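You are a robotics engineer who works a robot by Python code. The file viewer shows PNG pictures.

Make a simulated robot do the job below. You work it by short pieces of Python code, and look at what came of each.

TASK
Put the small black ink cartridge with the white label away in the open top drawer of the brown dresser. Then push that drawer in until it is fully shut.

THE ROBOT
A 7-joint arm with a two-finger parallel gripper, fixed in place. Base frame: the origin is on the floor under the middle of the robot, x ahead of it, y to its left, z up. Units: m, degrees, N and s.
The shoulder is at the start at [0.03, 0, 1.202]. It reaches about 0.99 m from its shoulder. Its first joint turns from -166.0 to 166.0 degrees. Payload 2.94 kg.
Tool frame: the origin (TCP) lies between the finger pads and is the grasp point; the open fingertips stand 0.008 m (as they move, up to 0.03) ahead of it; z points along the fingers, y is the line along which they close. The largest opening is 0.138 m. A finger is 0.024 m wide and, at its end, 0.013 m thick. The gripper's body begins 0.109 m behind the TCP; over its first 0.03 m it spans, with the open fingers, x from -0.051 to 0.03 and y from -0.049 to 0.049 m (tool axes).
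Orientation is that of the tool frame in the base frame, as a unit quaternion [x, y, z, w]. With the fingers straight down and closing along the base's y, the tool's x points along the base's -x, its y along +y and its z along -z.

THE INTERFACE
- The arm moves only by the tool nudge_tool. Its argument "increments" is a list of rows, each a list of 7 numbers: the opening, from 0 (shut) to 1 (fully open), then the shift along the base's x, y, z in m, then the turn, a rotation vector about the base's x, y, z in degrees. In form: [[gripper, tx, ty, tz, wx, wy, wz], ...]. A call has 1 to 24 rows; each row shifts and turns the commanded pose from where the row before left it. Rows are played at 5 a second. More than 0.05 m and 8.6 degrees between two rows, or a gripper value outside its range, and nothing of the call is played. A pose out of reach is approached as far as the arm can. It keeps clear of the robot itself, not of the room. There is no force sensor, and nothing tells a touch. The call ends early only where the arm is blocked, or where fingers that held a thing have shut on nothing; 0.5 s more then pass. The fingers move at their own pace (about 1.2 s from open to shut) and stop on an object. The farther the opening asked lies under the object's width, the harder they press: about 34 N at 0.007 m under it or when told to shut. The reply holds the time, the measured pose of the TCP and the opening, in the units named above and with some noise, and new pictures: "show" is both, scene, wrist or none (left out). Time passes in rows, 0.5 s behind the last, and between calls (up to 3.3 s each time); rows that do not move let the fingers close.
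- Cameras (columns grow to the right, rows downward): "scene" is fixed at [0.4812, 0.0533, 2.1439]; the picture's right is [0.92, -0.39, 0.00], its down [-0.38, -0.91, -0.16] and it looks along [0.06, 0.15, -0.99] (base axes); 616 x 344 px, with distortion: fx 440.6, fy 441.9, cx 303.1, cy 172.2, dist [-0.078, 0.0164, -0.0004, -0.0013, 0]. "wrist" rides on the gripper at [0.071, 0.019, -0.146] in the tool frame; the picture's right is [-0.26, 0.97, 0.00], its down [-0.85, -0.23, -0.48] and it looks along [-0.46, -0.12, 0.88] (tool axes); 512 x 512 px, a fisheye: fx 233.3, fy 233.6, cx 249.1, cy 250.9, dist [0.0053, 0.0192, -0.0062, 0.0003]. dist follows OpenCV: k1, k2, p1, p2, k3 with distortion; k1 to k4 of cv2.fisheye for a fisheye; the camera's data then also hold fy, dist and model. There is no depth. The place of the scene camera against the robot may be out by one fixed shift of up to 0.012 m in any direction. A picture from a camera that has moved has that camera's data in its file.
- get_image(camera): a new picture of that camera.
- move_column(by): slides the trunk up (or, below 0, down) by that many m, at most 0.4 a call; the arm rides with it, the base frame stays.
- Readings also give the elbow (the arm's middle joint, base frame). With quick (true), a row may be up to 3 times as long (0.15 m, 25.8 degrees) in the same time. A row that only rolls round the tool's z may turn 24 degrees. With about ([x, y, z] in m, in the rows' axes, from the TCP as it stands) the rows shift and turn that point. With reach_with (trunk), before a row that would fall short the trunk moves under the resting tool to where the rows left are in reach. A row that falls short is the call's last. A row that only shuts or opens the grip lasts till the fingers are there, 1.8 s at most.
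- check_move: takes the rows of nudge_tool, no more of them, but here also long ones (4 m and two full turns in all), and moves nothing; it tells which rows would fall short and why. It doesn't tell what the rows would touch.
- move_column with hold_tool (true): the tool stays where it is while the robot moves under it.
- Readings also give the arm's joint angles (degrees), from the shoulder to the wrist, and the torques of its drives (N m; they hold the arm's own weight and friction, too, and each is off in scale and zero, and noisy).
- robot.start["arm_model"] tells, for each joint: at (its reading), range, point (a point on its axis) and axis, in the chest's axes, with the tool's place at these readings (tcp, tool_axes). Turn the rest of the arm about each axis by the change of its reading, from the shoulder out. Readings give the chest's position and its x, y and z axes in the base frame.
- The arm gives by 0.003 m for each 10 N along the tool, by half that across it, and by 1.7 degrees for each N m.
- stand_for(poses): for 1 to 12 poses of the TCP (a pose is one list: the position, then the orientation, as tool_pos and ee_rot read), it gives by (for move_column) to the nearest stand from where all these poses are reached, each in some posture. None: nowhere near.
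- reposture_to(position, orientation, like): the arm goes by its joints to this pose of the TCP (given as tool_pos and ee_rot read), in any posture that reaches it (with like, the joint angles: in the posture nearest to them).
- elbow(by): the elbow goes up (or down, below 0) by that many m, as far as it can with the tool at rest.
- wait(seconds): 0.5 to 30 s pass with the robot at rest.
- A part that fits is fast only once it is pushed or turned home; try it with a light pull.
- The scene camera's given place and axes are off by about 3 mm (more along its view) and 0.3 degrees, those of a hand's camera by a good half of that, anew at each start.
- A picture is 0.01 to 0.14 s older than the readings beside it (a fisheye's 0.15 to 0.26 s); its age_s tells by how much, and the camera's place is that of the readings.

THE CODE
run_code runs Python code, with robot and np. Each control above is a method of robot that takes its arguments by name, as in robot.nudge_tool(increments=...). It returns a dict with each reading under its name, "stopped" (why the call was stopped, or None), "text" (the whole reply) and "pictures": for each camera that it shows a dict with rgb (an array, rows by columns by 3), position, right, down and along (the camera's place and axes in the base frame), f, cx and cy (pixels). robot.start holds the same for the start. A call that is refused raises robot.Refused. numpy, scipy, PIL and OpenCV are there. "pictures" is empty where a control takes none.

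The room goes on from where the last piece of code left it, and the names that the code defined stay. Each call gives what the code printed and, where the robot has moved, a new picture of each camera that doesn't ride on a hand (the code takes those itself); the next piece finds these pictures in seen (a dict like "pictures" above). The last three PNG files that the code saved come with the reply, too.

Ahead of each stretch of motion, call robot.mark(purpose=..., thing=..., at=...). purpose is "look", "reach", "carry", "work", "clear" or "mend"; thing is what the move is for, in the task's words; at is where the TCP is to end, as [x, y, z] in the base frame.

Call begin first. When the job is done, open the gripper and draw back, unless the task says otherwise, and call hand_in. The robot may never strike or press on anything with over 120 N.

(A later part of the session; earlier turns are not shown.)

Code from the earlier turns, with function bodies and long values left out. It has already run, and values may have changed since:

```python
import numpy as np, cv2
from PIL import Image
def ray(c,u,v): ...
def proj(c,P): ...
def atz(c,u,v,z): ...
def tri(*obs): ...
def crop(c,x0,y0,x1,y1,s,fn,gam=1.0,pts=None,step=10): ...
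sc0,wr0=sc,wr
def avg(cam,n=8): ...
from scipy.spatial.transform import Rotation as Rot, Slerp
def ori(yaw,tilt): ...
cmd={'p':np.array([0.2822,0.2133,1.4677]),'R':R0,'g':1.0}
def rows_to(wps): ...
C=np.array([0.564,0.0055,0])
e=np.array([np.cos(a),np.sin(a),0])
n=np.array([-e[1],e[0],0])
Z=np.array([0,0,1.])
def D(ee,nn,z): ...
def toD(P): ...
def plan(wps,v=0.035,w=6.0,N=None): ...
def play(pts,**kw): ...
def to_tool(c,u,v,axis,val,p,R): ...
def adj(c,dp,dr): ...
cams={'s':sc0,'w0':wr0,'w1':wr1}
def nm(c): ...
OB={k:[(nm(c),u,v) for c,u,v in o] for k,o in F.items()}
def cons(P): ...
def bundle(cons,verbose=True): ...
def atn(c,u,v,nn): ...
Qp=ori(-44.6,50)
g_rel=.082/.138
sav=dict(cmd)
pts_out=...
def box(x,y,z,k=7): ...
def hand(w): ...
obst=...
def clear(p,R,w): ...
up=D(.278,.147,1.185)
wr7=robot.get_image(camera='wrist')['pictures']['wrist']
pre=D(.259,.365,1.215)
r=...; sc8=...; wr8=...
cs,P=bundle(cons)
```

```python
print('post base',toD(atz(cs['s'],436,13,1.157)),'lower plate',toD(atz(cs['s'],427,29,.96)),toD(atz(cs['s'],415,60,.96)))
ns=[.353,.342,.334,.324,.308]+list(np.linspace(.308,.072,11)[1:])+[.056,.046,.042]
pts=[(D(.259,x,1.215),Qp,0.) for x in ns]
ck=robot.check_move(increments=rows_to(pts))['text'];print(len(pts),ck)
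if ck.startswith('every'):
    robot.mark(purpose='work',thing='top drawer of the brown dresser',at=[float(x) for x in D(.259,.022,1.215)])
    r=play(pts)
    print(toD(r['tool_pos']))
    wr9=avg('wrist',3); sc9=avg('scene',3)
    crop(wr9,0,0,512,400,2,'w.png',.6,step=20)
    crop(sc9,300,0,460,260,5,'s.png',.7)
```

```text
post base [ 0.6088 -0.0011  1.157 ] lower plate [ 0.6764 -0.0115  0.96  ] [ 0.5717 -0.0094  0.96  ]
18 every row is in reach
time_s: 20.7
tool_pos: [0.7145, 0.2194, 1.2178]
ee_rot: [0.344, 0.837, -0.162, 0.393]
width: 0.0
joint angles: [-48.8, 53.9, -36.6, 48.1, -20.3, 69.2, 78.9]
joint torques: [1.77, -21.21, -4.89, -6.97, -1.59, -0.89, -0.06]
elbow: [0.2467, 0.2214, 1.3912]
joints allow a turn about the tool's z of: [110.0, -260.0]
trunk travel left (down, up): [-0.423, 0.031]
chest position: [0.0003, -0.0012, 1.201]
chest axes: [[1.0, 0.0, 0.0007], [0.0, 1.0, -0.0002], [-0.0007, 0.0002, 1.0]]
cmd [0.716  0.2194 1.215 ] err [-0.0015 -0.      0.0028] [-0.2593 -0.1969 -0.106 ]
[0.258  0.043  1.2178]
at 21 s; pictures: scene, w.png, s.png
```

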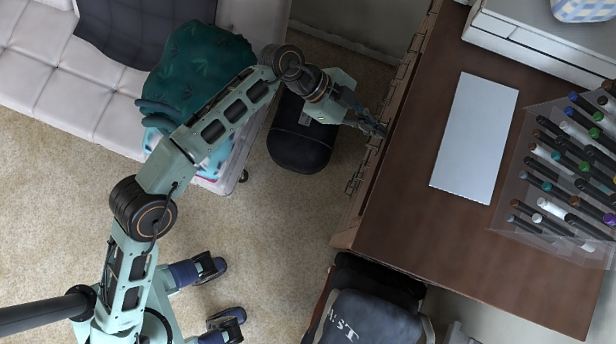

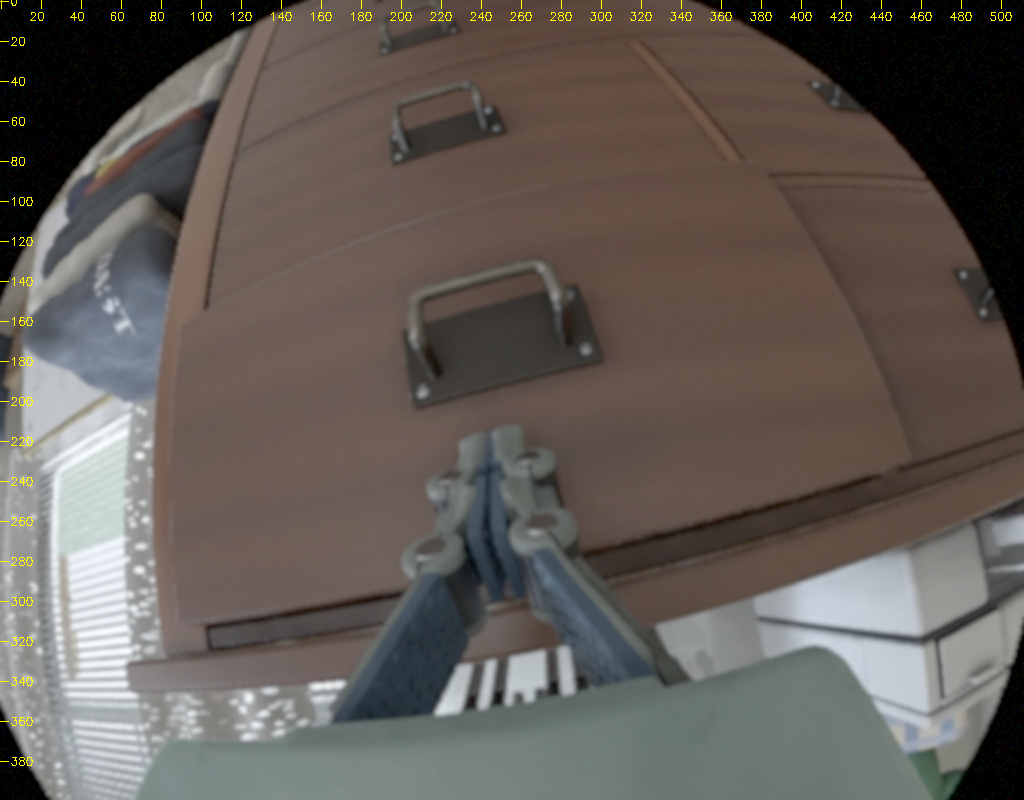

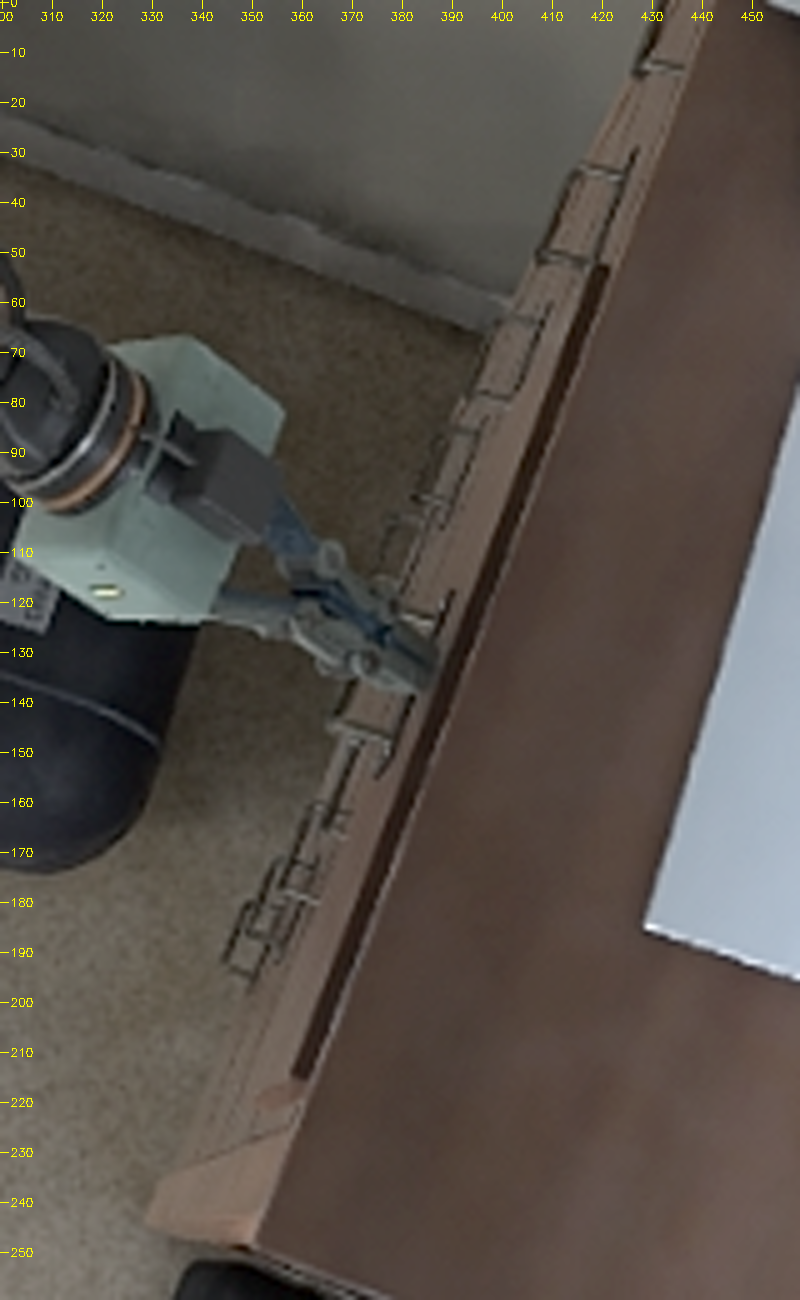

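```python
W9=adj(wr9,np.array([.001,.0007,.0004]),np.array([-.196,-.009,-.077]))
print('front top edge',toD(atz(cs['s'],358,215,1.243)),toD(atz(cs['s'],419,52.5,1.243)))
for a_,b_ in [((375.3,154.5),(207,204)),((390.3,117.5),(301,179.5))]:
    Pp,res=tri((cs['s'],*a_),(W9,*b_));print('plate',toD(Pp),res)
for a_,b_ in [((224.5,118),(196,82)),((252,111),(252.5,65))]:
    Pp,res=tri((cs['w8'],*a_),(W9,*b_));print('lower plate?',toD(Pp),res)
print('neigh plate',toD(atz(W9,476.5,134,1.125)),toD(atz(W9,490,160,1.167)))
print('own plate',toD(atz(W9,201,165,1.125)),toD(atz(W9,288,142,1.125)),toD(atz(W9,207,204,1.167)),toD(atz(W9,301,179.5,1.167)))
am=robot.start['arm_model']
def jac(r):
    q=np.radians(np.array(r['joint angles'])-am['at']); R=Rot.identity(); t=np.zeros(3); ax=[];pt=[]
    for i in range(7):
        a_=R.apply(am['axis'][i]);p_=R.apply(am['point'][i])+t; ax.append(a_);pt.append(p_)
        Ri=Rot.from_rotvec(a_/np.linalg.norm(a_)*q[i]); R=Ri*R; t=Ri.apply(t-p_)+p_
    tcp=R.apply(np.array(am['tcp'])+[0,0,-.03])+t
    return np.array([np.cross(a_,tcp-p_) for a_,p_ in zip(ax,pt)])
print('torque per 10 N push',jac(r)@(-n)*10,' per 10 N down',jac(r)@(-Z)*10)
crop(wr9,340,60,512,280,5,'w.png',.7)
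crop(wr9,50,130,220,360,5,'w2.png',.7)
```

```text
front top edge [0.0683 0.0155 1.243 ] [0.449  0.0131 1.243 ]
plate [0.2216 0.0184 1.1665] [0.0032, 0.0032]
plate [0.3113 0.017  1.1673] [0.0012, 0.0012]
lower plate? [ 0.1445 -0.4311  0.3179] [0.0308, 0.0308]
lower plate? [ 0.3508 -0.4387  0.3098] [0.0247, 0.0247]
neigh plate [ 0.594  -0.0122  1.125 ] [ 0.5923 -0.0118  1.167 ]
own plate [0.2245 0.0182 1.125 ] [0.3101 0.0173 1.125 ] [0.2244 0.0166 1.167 ] [0.3101 0.0172 1.167 ]
torque per 10 N push [ 6.3685  0.0029 -3.7909  0.995  -1.7712 -0.3784  0.    ]  per 10 N down [0.     6.1461 3.1816 3.78   2.1291 0.4457 0.    ]
at 21 s; pictures: w.png, w2.png
```

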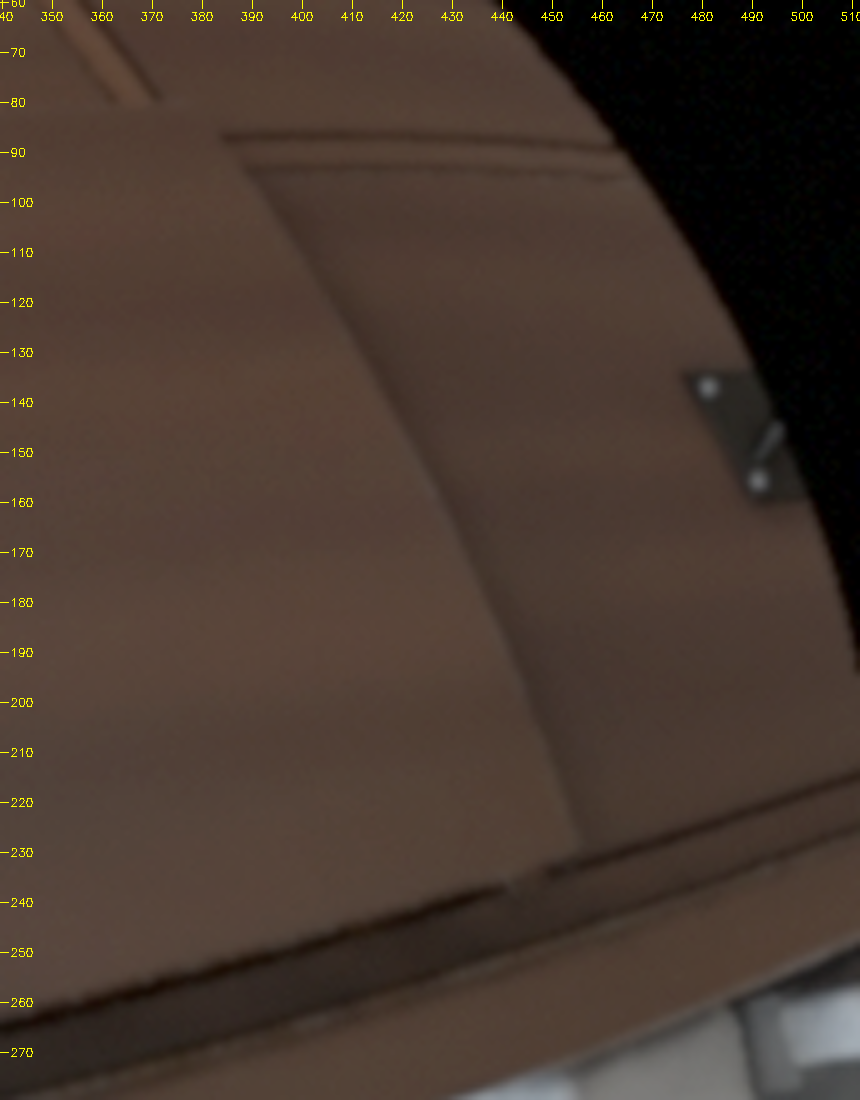

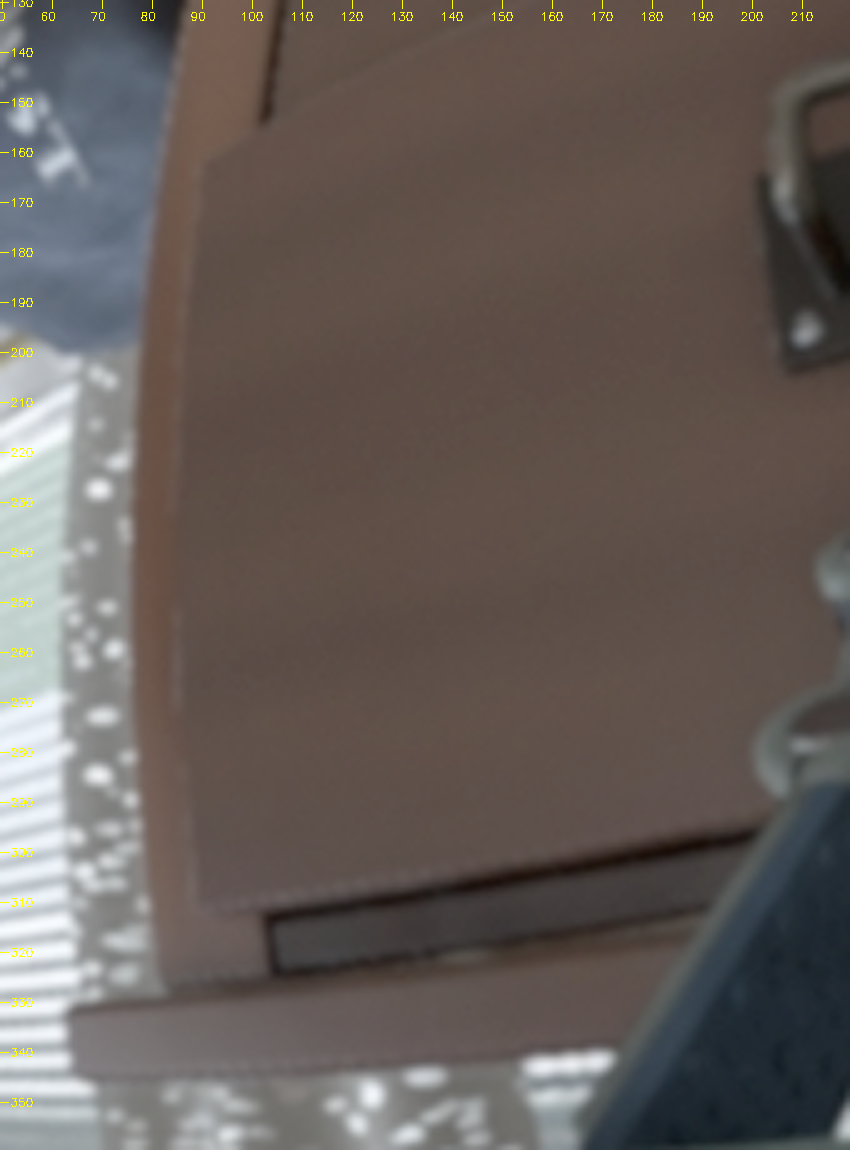

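```python
def ate(c,u,v,ee):
    o,d=ray(c,u,v); return toD(o+d*(ee-(o-C)@e)/(d@e))
c0=atn(W9,89,311.5,.016); op=ate(W9,102.5,312.5,c0[0]-.002); print(c0,op,ate(W9,102,153,c0[0]-.002))
rem=float(np.clip(.016-op[1],.019,.028)); print('remaining',rem)
x=.042-rem-.001
robot.mark(purpose='work',thing='top drawer of the brown dresser',at=[float(v) for v in D(.259,x,1.215)])
r=play([(D(.259,.042+(x-.042)*f,1.215),Qp,0.) for f in (.25,.55,.77,.9,1)])
print(toD(r['tool_pos']),'push N ~',r['joint torques'][0]/.637)
wr10=avg('wrist',3); sc10=avg('scene',3)
crop(wr10,0,0,512,400,2,'w.png',.6,step=20)
crop(sc10,300,0,460,260,5,'s.png',.7)
```

```text
[0.0669 0.016  1.2419] [ 0.0649 -0.0076  1.2437] [ 0.0649 -0.0081  1.0173]
remaining 0.023610977351255804
time_s: 22.0
tool_pos: [0.7322, 0.2035, 1.217]
ee_rot: [0.344, 0.837, -0.161, 0.394]
width: 0.0
joint angles: [-45.7, 55.3, -36.1, 45.2, -19.7, 68.7, 77.0]
joint torques: [1.25, -21.65, -4.63, -6.94, -1.52, -0.65, -0.04]
elbow: [0.2602, 0.2097, 1.3835]
joints allow a turn about the tool's z of: [110.0, -260.0]
trunk travel left (down, up): [-0.423, 0.031]
chest position: [0.0004, -0.0012, 1.201]
chest axes: [[1.0, 0.0, 0.0006], [0.0, 1.0, -0.0002], [-0.0006, 0.0002, 1.0]]
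cmd [0.7335 0.2021 1.215 ] err [-0.0013  0.0014  0.002 ] [-0.2025 -0.3323 -0.0428]
[0.2591 0.0193 1.217 ] push N ~ 1.9623233908948194
at 22 s; pictures: scene, w.png, s.png
```

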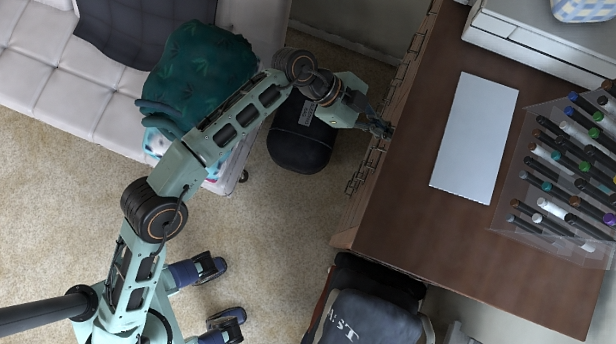

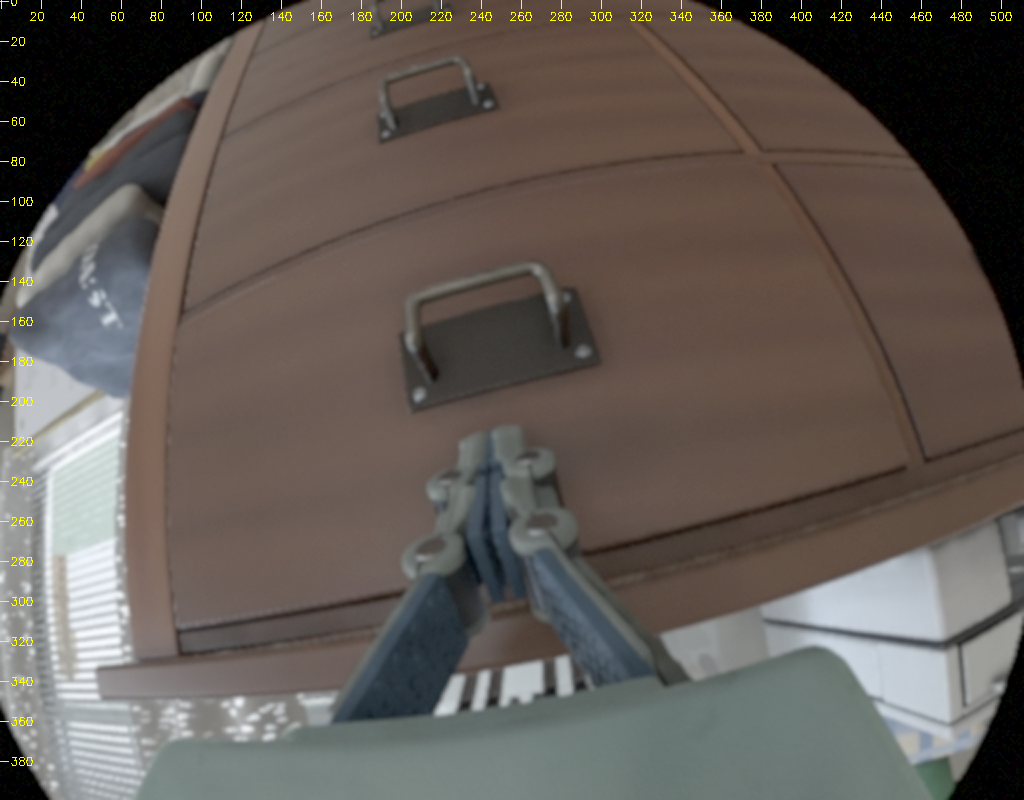

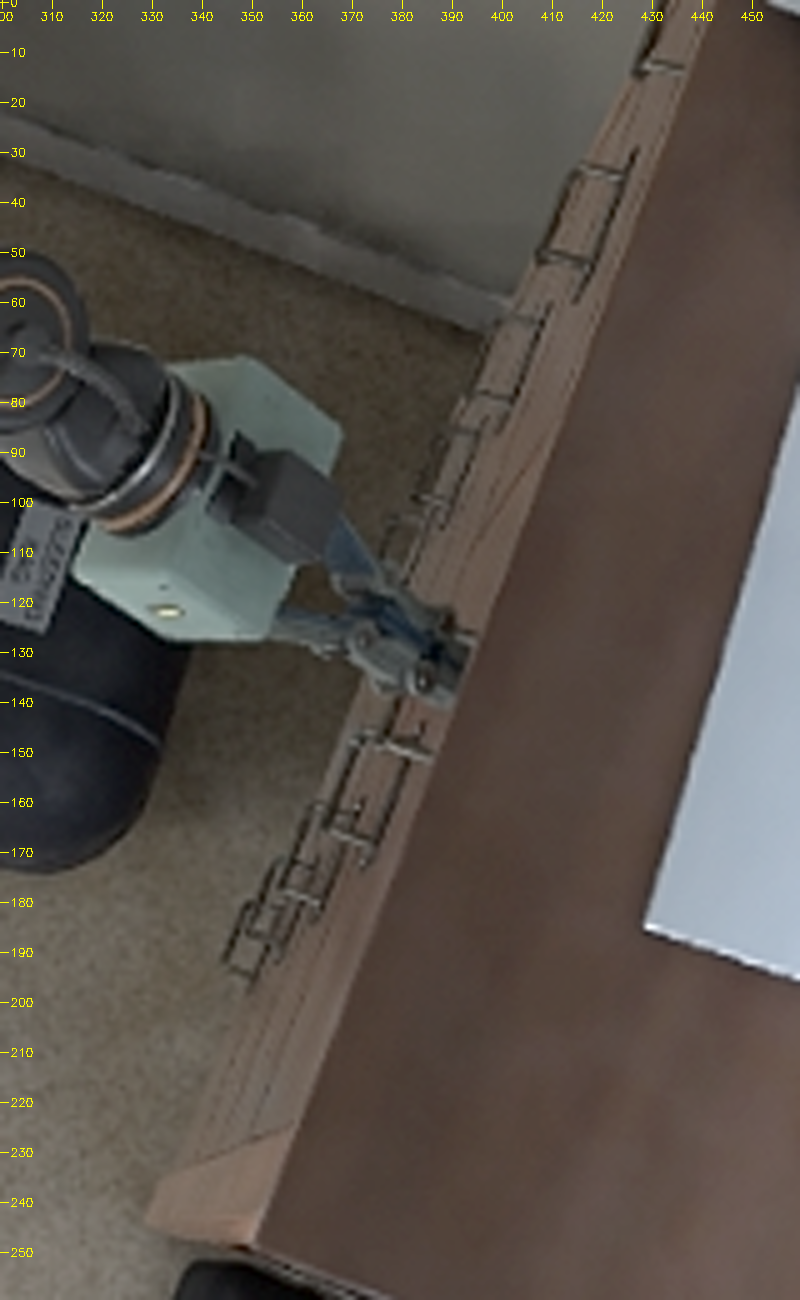

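```python
r=play([(D(.259,x-.003,1.215),Qp,0.),(D(.259,x-.005,1.215),Qp,0.)]); x-=.005
print(toD(r['tool_pos']),'push N ~',r['joint torques'][0]/.637)
wr11=robot.get_image(camera='wrist')['pictures']['wrist']
crop(wr11,0,0,512,400,2,'w.png',.6,step=20)
```

```text
time_s: 22.6
tool_pos: [0.7347, 0.201, 1.2158]
ee_rot: [0.344, 0.838, -0.161, 0.393]
width: 0.0
joint angles: [-45.3, 55.4, -36.0, 44.9, -19.5, 68.6, 76.7]
joint torques: [3.76, -20.84, -5.47, -6.94, -1.83, -0.91, -0.01]
elbow: [0.2653, 0.2087, 1.3807]
joints allow a turn about the tool's z of: [110.0, -260.0]
trunk travel left (down, up): [-0.423, 0.031]
chest position: [-0.0001, -0.0009, 1.201]
chest axes: [[1.0, 0.0, 0.0011], [0.0, 1.0, -0.0005], [-0.0011, 0.0005, 1.0]]
cmd [0.737  0.1986 1.215 ] err [-0.0023  0.0024  0.0008] [-0.1447 -0.1913 -0.0218]
[0.2591 0.0157 1.2158] push N ~ 5.9026687598116165
at 23 s; pictures: scene, w.png
```

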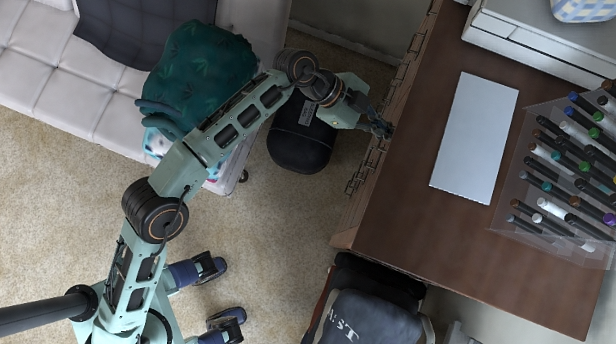

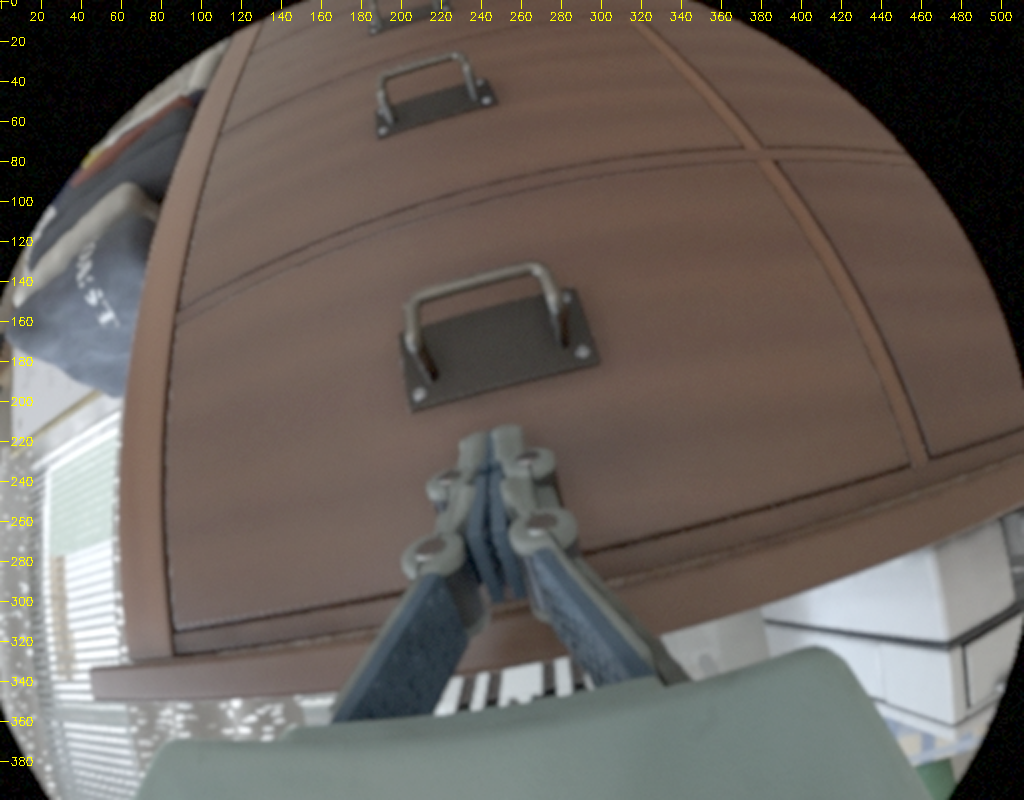

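```python
r=play([(D(.259,x-.003,1.215),Qp,0.)]); x-=.003
print(toD(r['tool_pos']),'push N ~',r['joint torques'][0]/.637)
wr12=robot.get_image(camera='wrist')['pictures']['wrist']
crop(wr11,340,60,512,280,4,'w2.png',.7)
crop(wr12,340,60,512,280,4,'w.png',.7)
```

```text
time_s: 23.1
tool_pos: [0.7347, 0.2009, 1.2158]
ee_rot: [0.345, 0.838, -0.16, 0.391]
width: 0.0
joint angles: [-45.1, 55.5, -35.8, 44.7, -19.4, 68.7, 76.6]
joint torques: [7.25, -21.17, -7.22, -6.21, -2.6, -1.28, -0.03]
elbow: [0.2664, 0.2062, 1.3821]
joints allow a turn about the tool's z of: [110.0, -260.0]
trunk travel left (down, up): [-0.423, 0.031]
chest position: [-0.0024, 0.0001, 1.2016]
chest axes: [[1.0, 0.0, 0.0016], [0.0, 1.0, -0.001], [-0.0016, 0.001, 1.0]]
cmd [0.7392 0.1965 1.215 ] err [-0.0045  0.0044  0.0008] [ 0.075  -0.057  -0.1098]
[0.259  0.0157 1.2158] push N ~ 11.381475667189953
at 23 s; pictures: scene, w2.png, w.png
```

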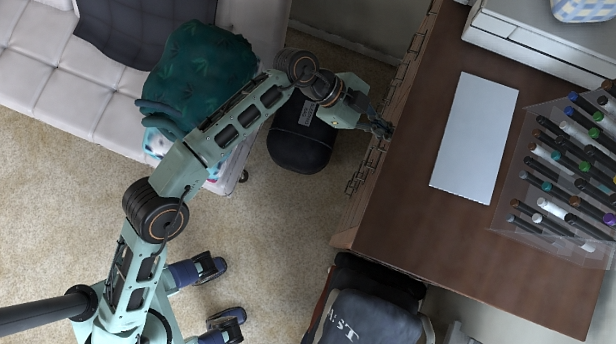

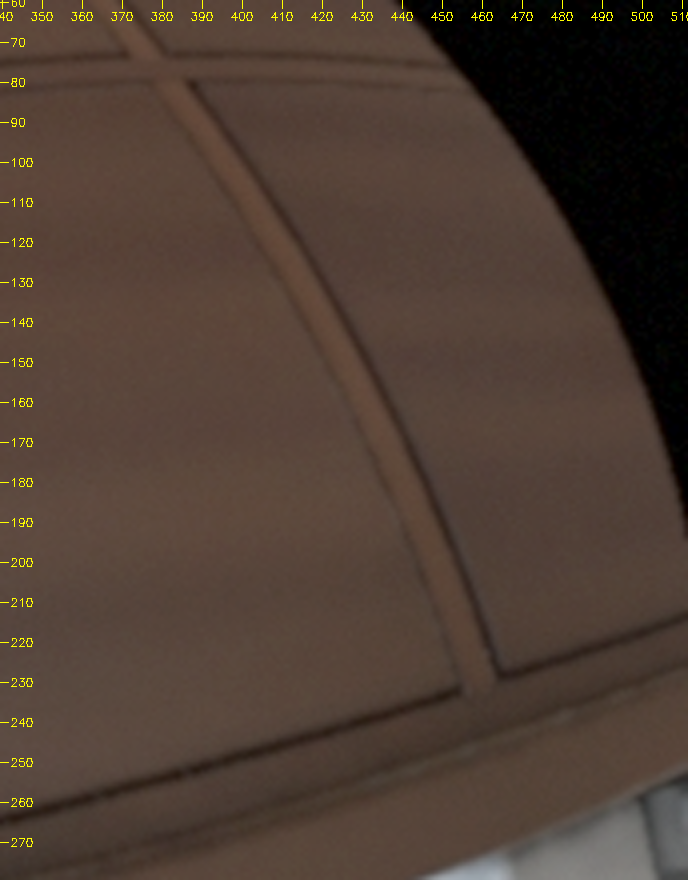

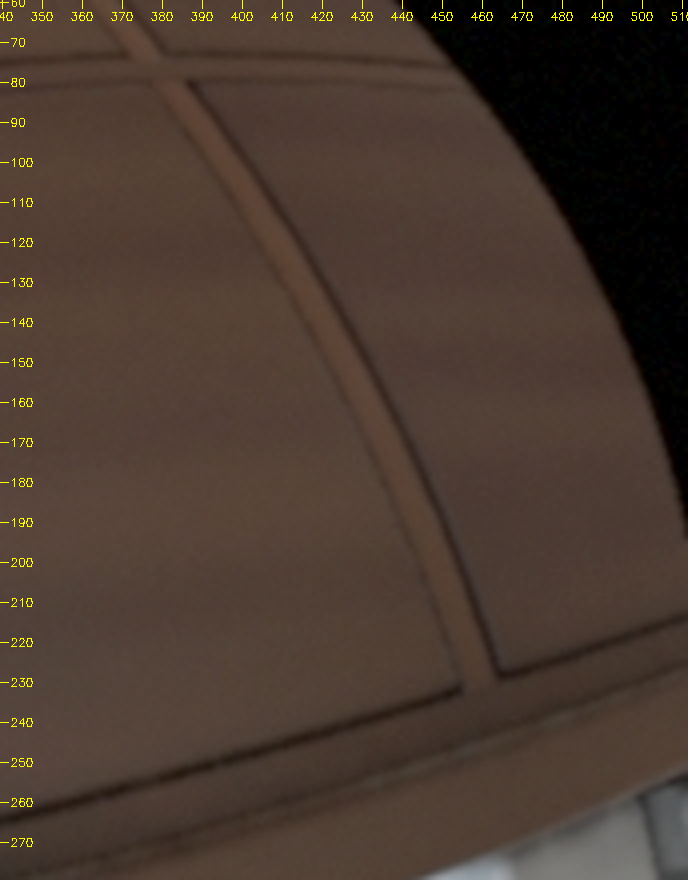

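```python
end=D(.25,.17,1.29)
pts=plan([(D(.259,.04,1.222),Qp,0.),(end,Qp,1.)],v=.028)
ck=robot.check_move(increments=rows_to(pts))['text'];print(len(pts),ck)
if ck.startswith('every'):
    robot.mark(purpose='clear',thing='top drawer of the brown dresser',at=[float(v) for v in end])
    r=play(pts)
    wr13=avg('wrist',3); sc13=avg('scene',2)
    crop(wr13,0,0,512,400,2,'w.png',.6,step=20)
    Image.fromarray(np.vstack([sc0['rgb'],sc13['rgb']])).resize((924,1032),Image.LANCZOS).save('s.png')
```

```text
9 every row is in reach
time_s: 25.4
tool_pos: [0.6187, 0.3037, 1.2914]
ee_rot: [0.342, 0.839, -0.161, 0.392]
width: 0.1376
joint angles: [-59.9, 48.8, -37.4, 44.9, -22.1, 83.4, 80.7]
joint torques: [-0.16, -20.06, -3.66, -8.12, -1.31, -0.21, -0.01]
elbow: [0.1962, 0.2392, 1.4193]
joints allow a turn about the tool's z of: [100.0, -260.0]
trunk travel left (down, up): [-0.423, 0.031]
chest position: [0.0002, -0.0001, 1.2013]
chest axes: [[1.0, 0.0, -0.0001], [0.0, 1.0, 0.0], [0.0001, 0.0, 1.0]]
cmd [0.6185 0.3029 1.29  ] err [0.0002 0.0008 0.0014] [-0.1765 -0.0138  0.1914]
at 25 s; pictures: scene, w.png, s.png
```

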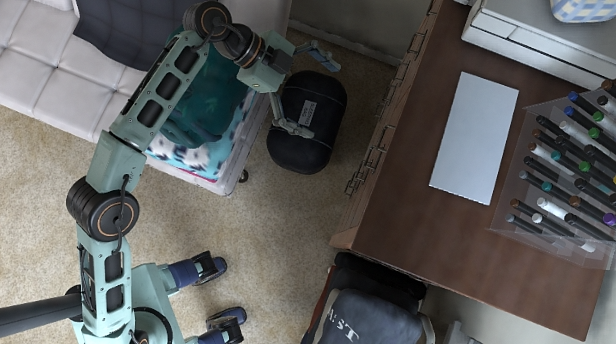

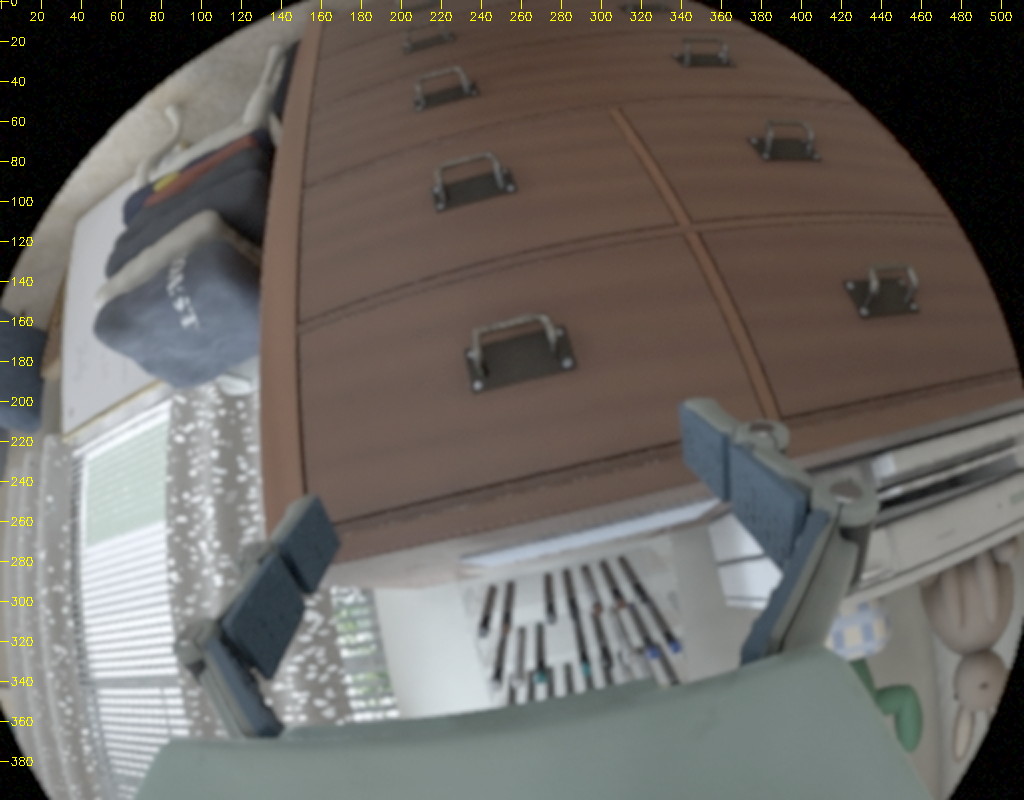

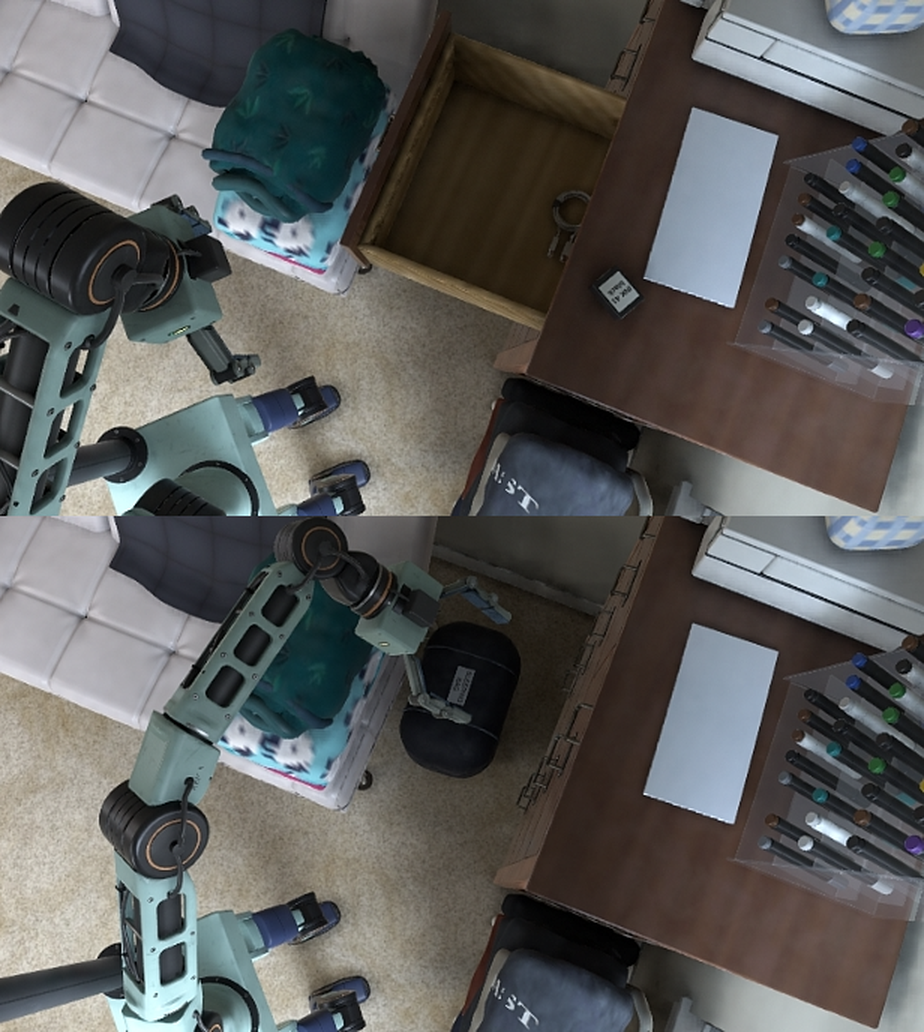

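Request:
hand_in()

```text
Handed in.
```

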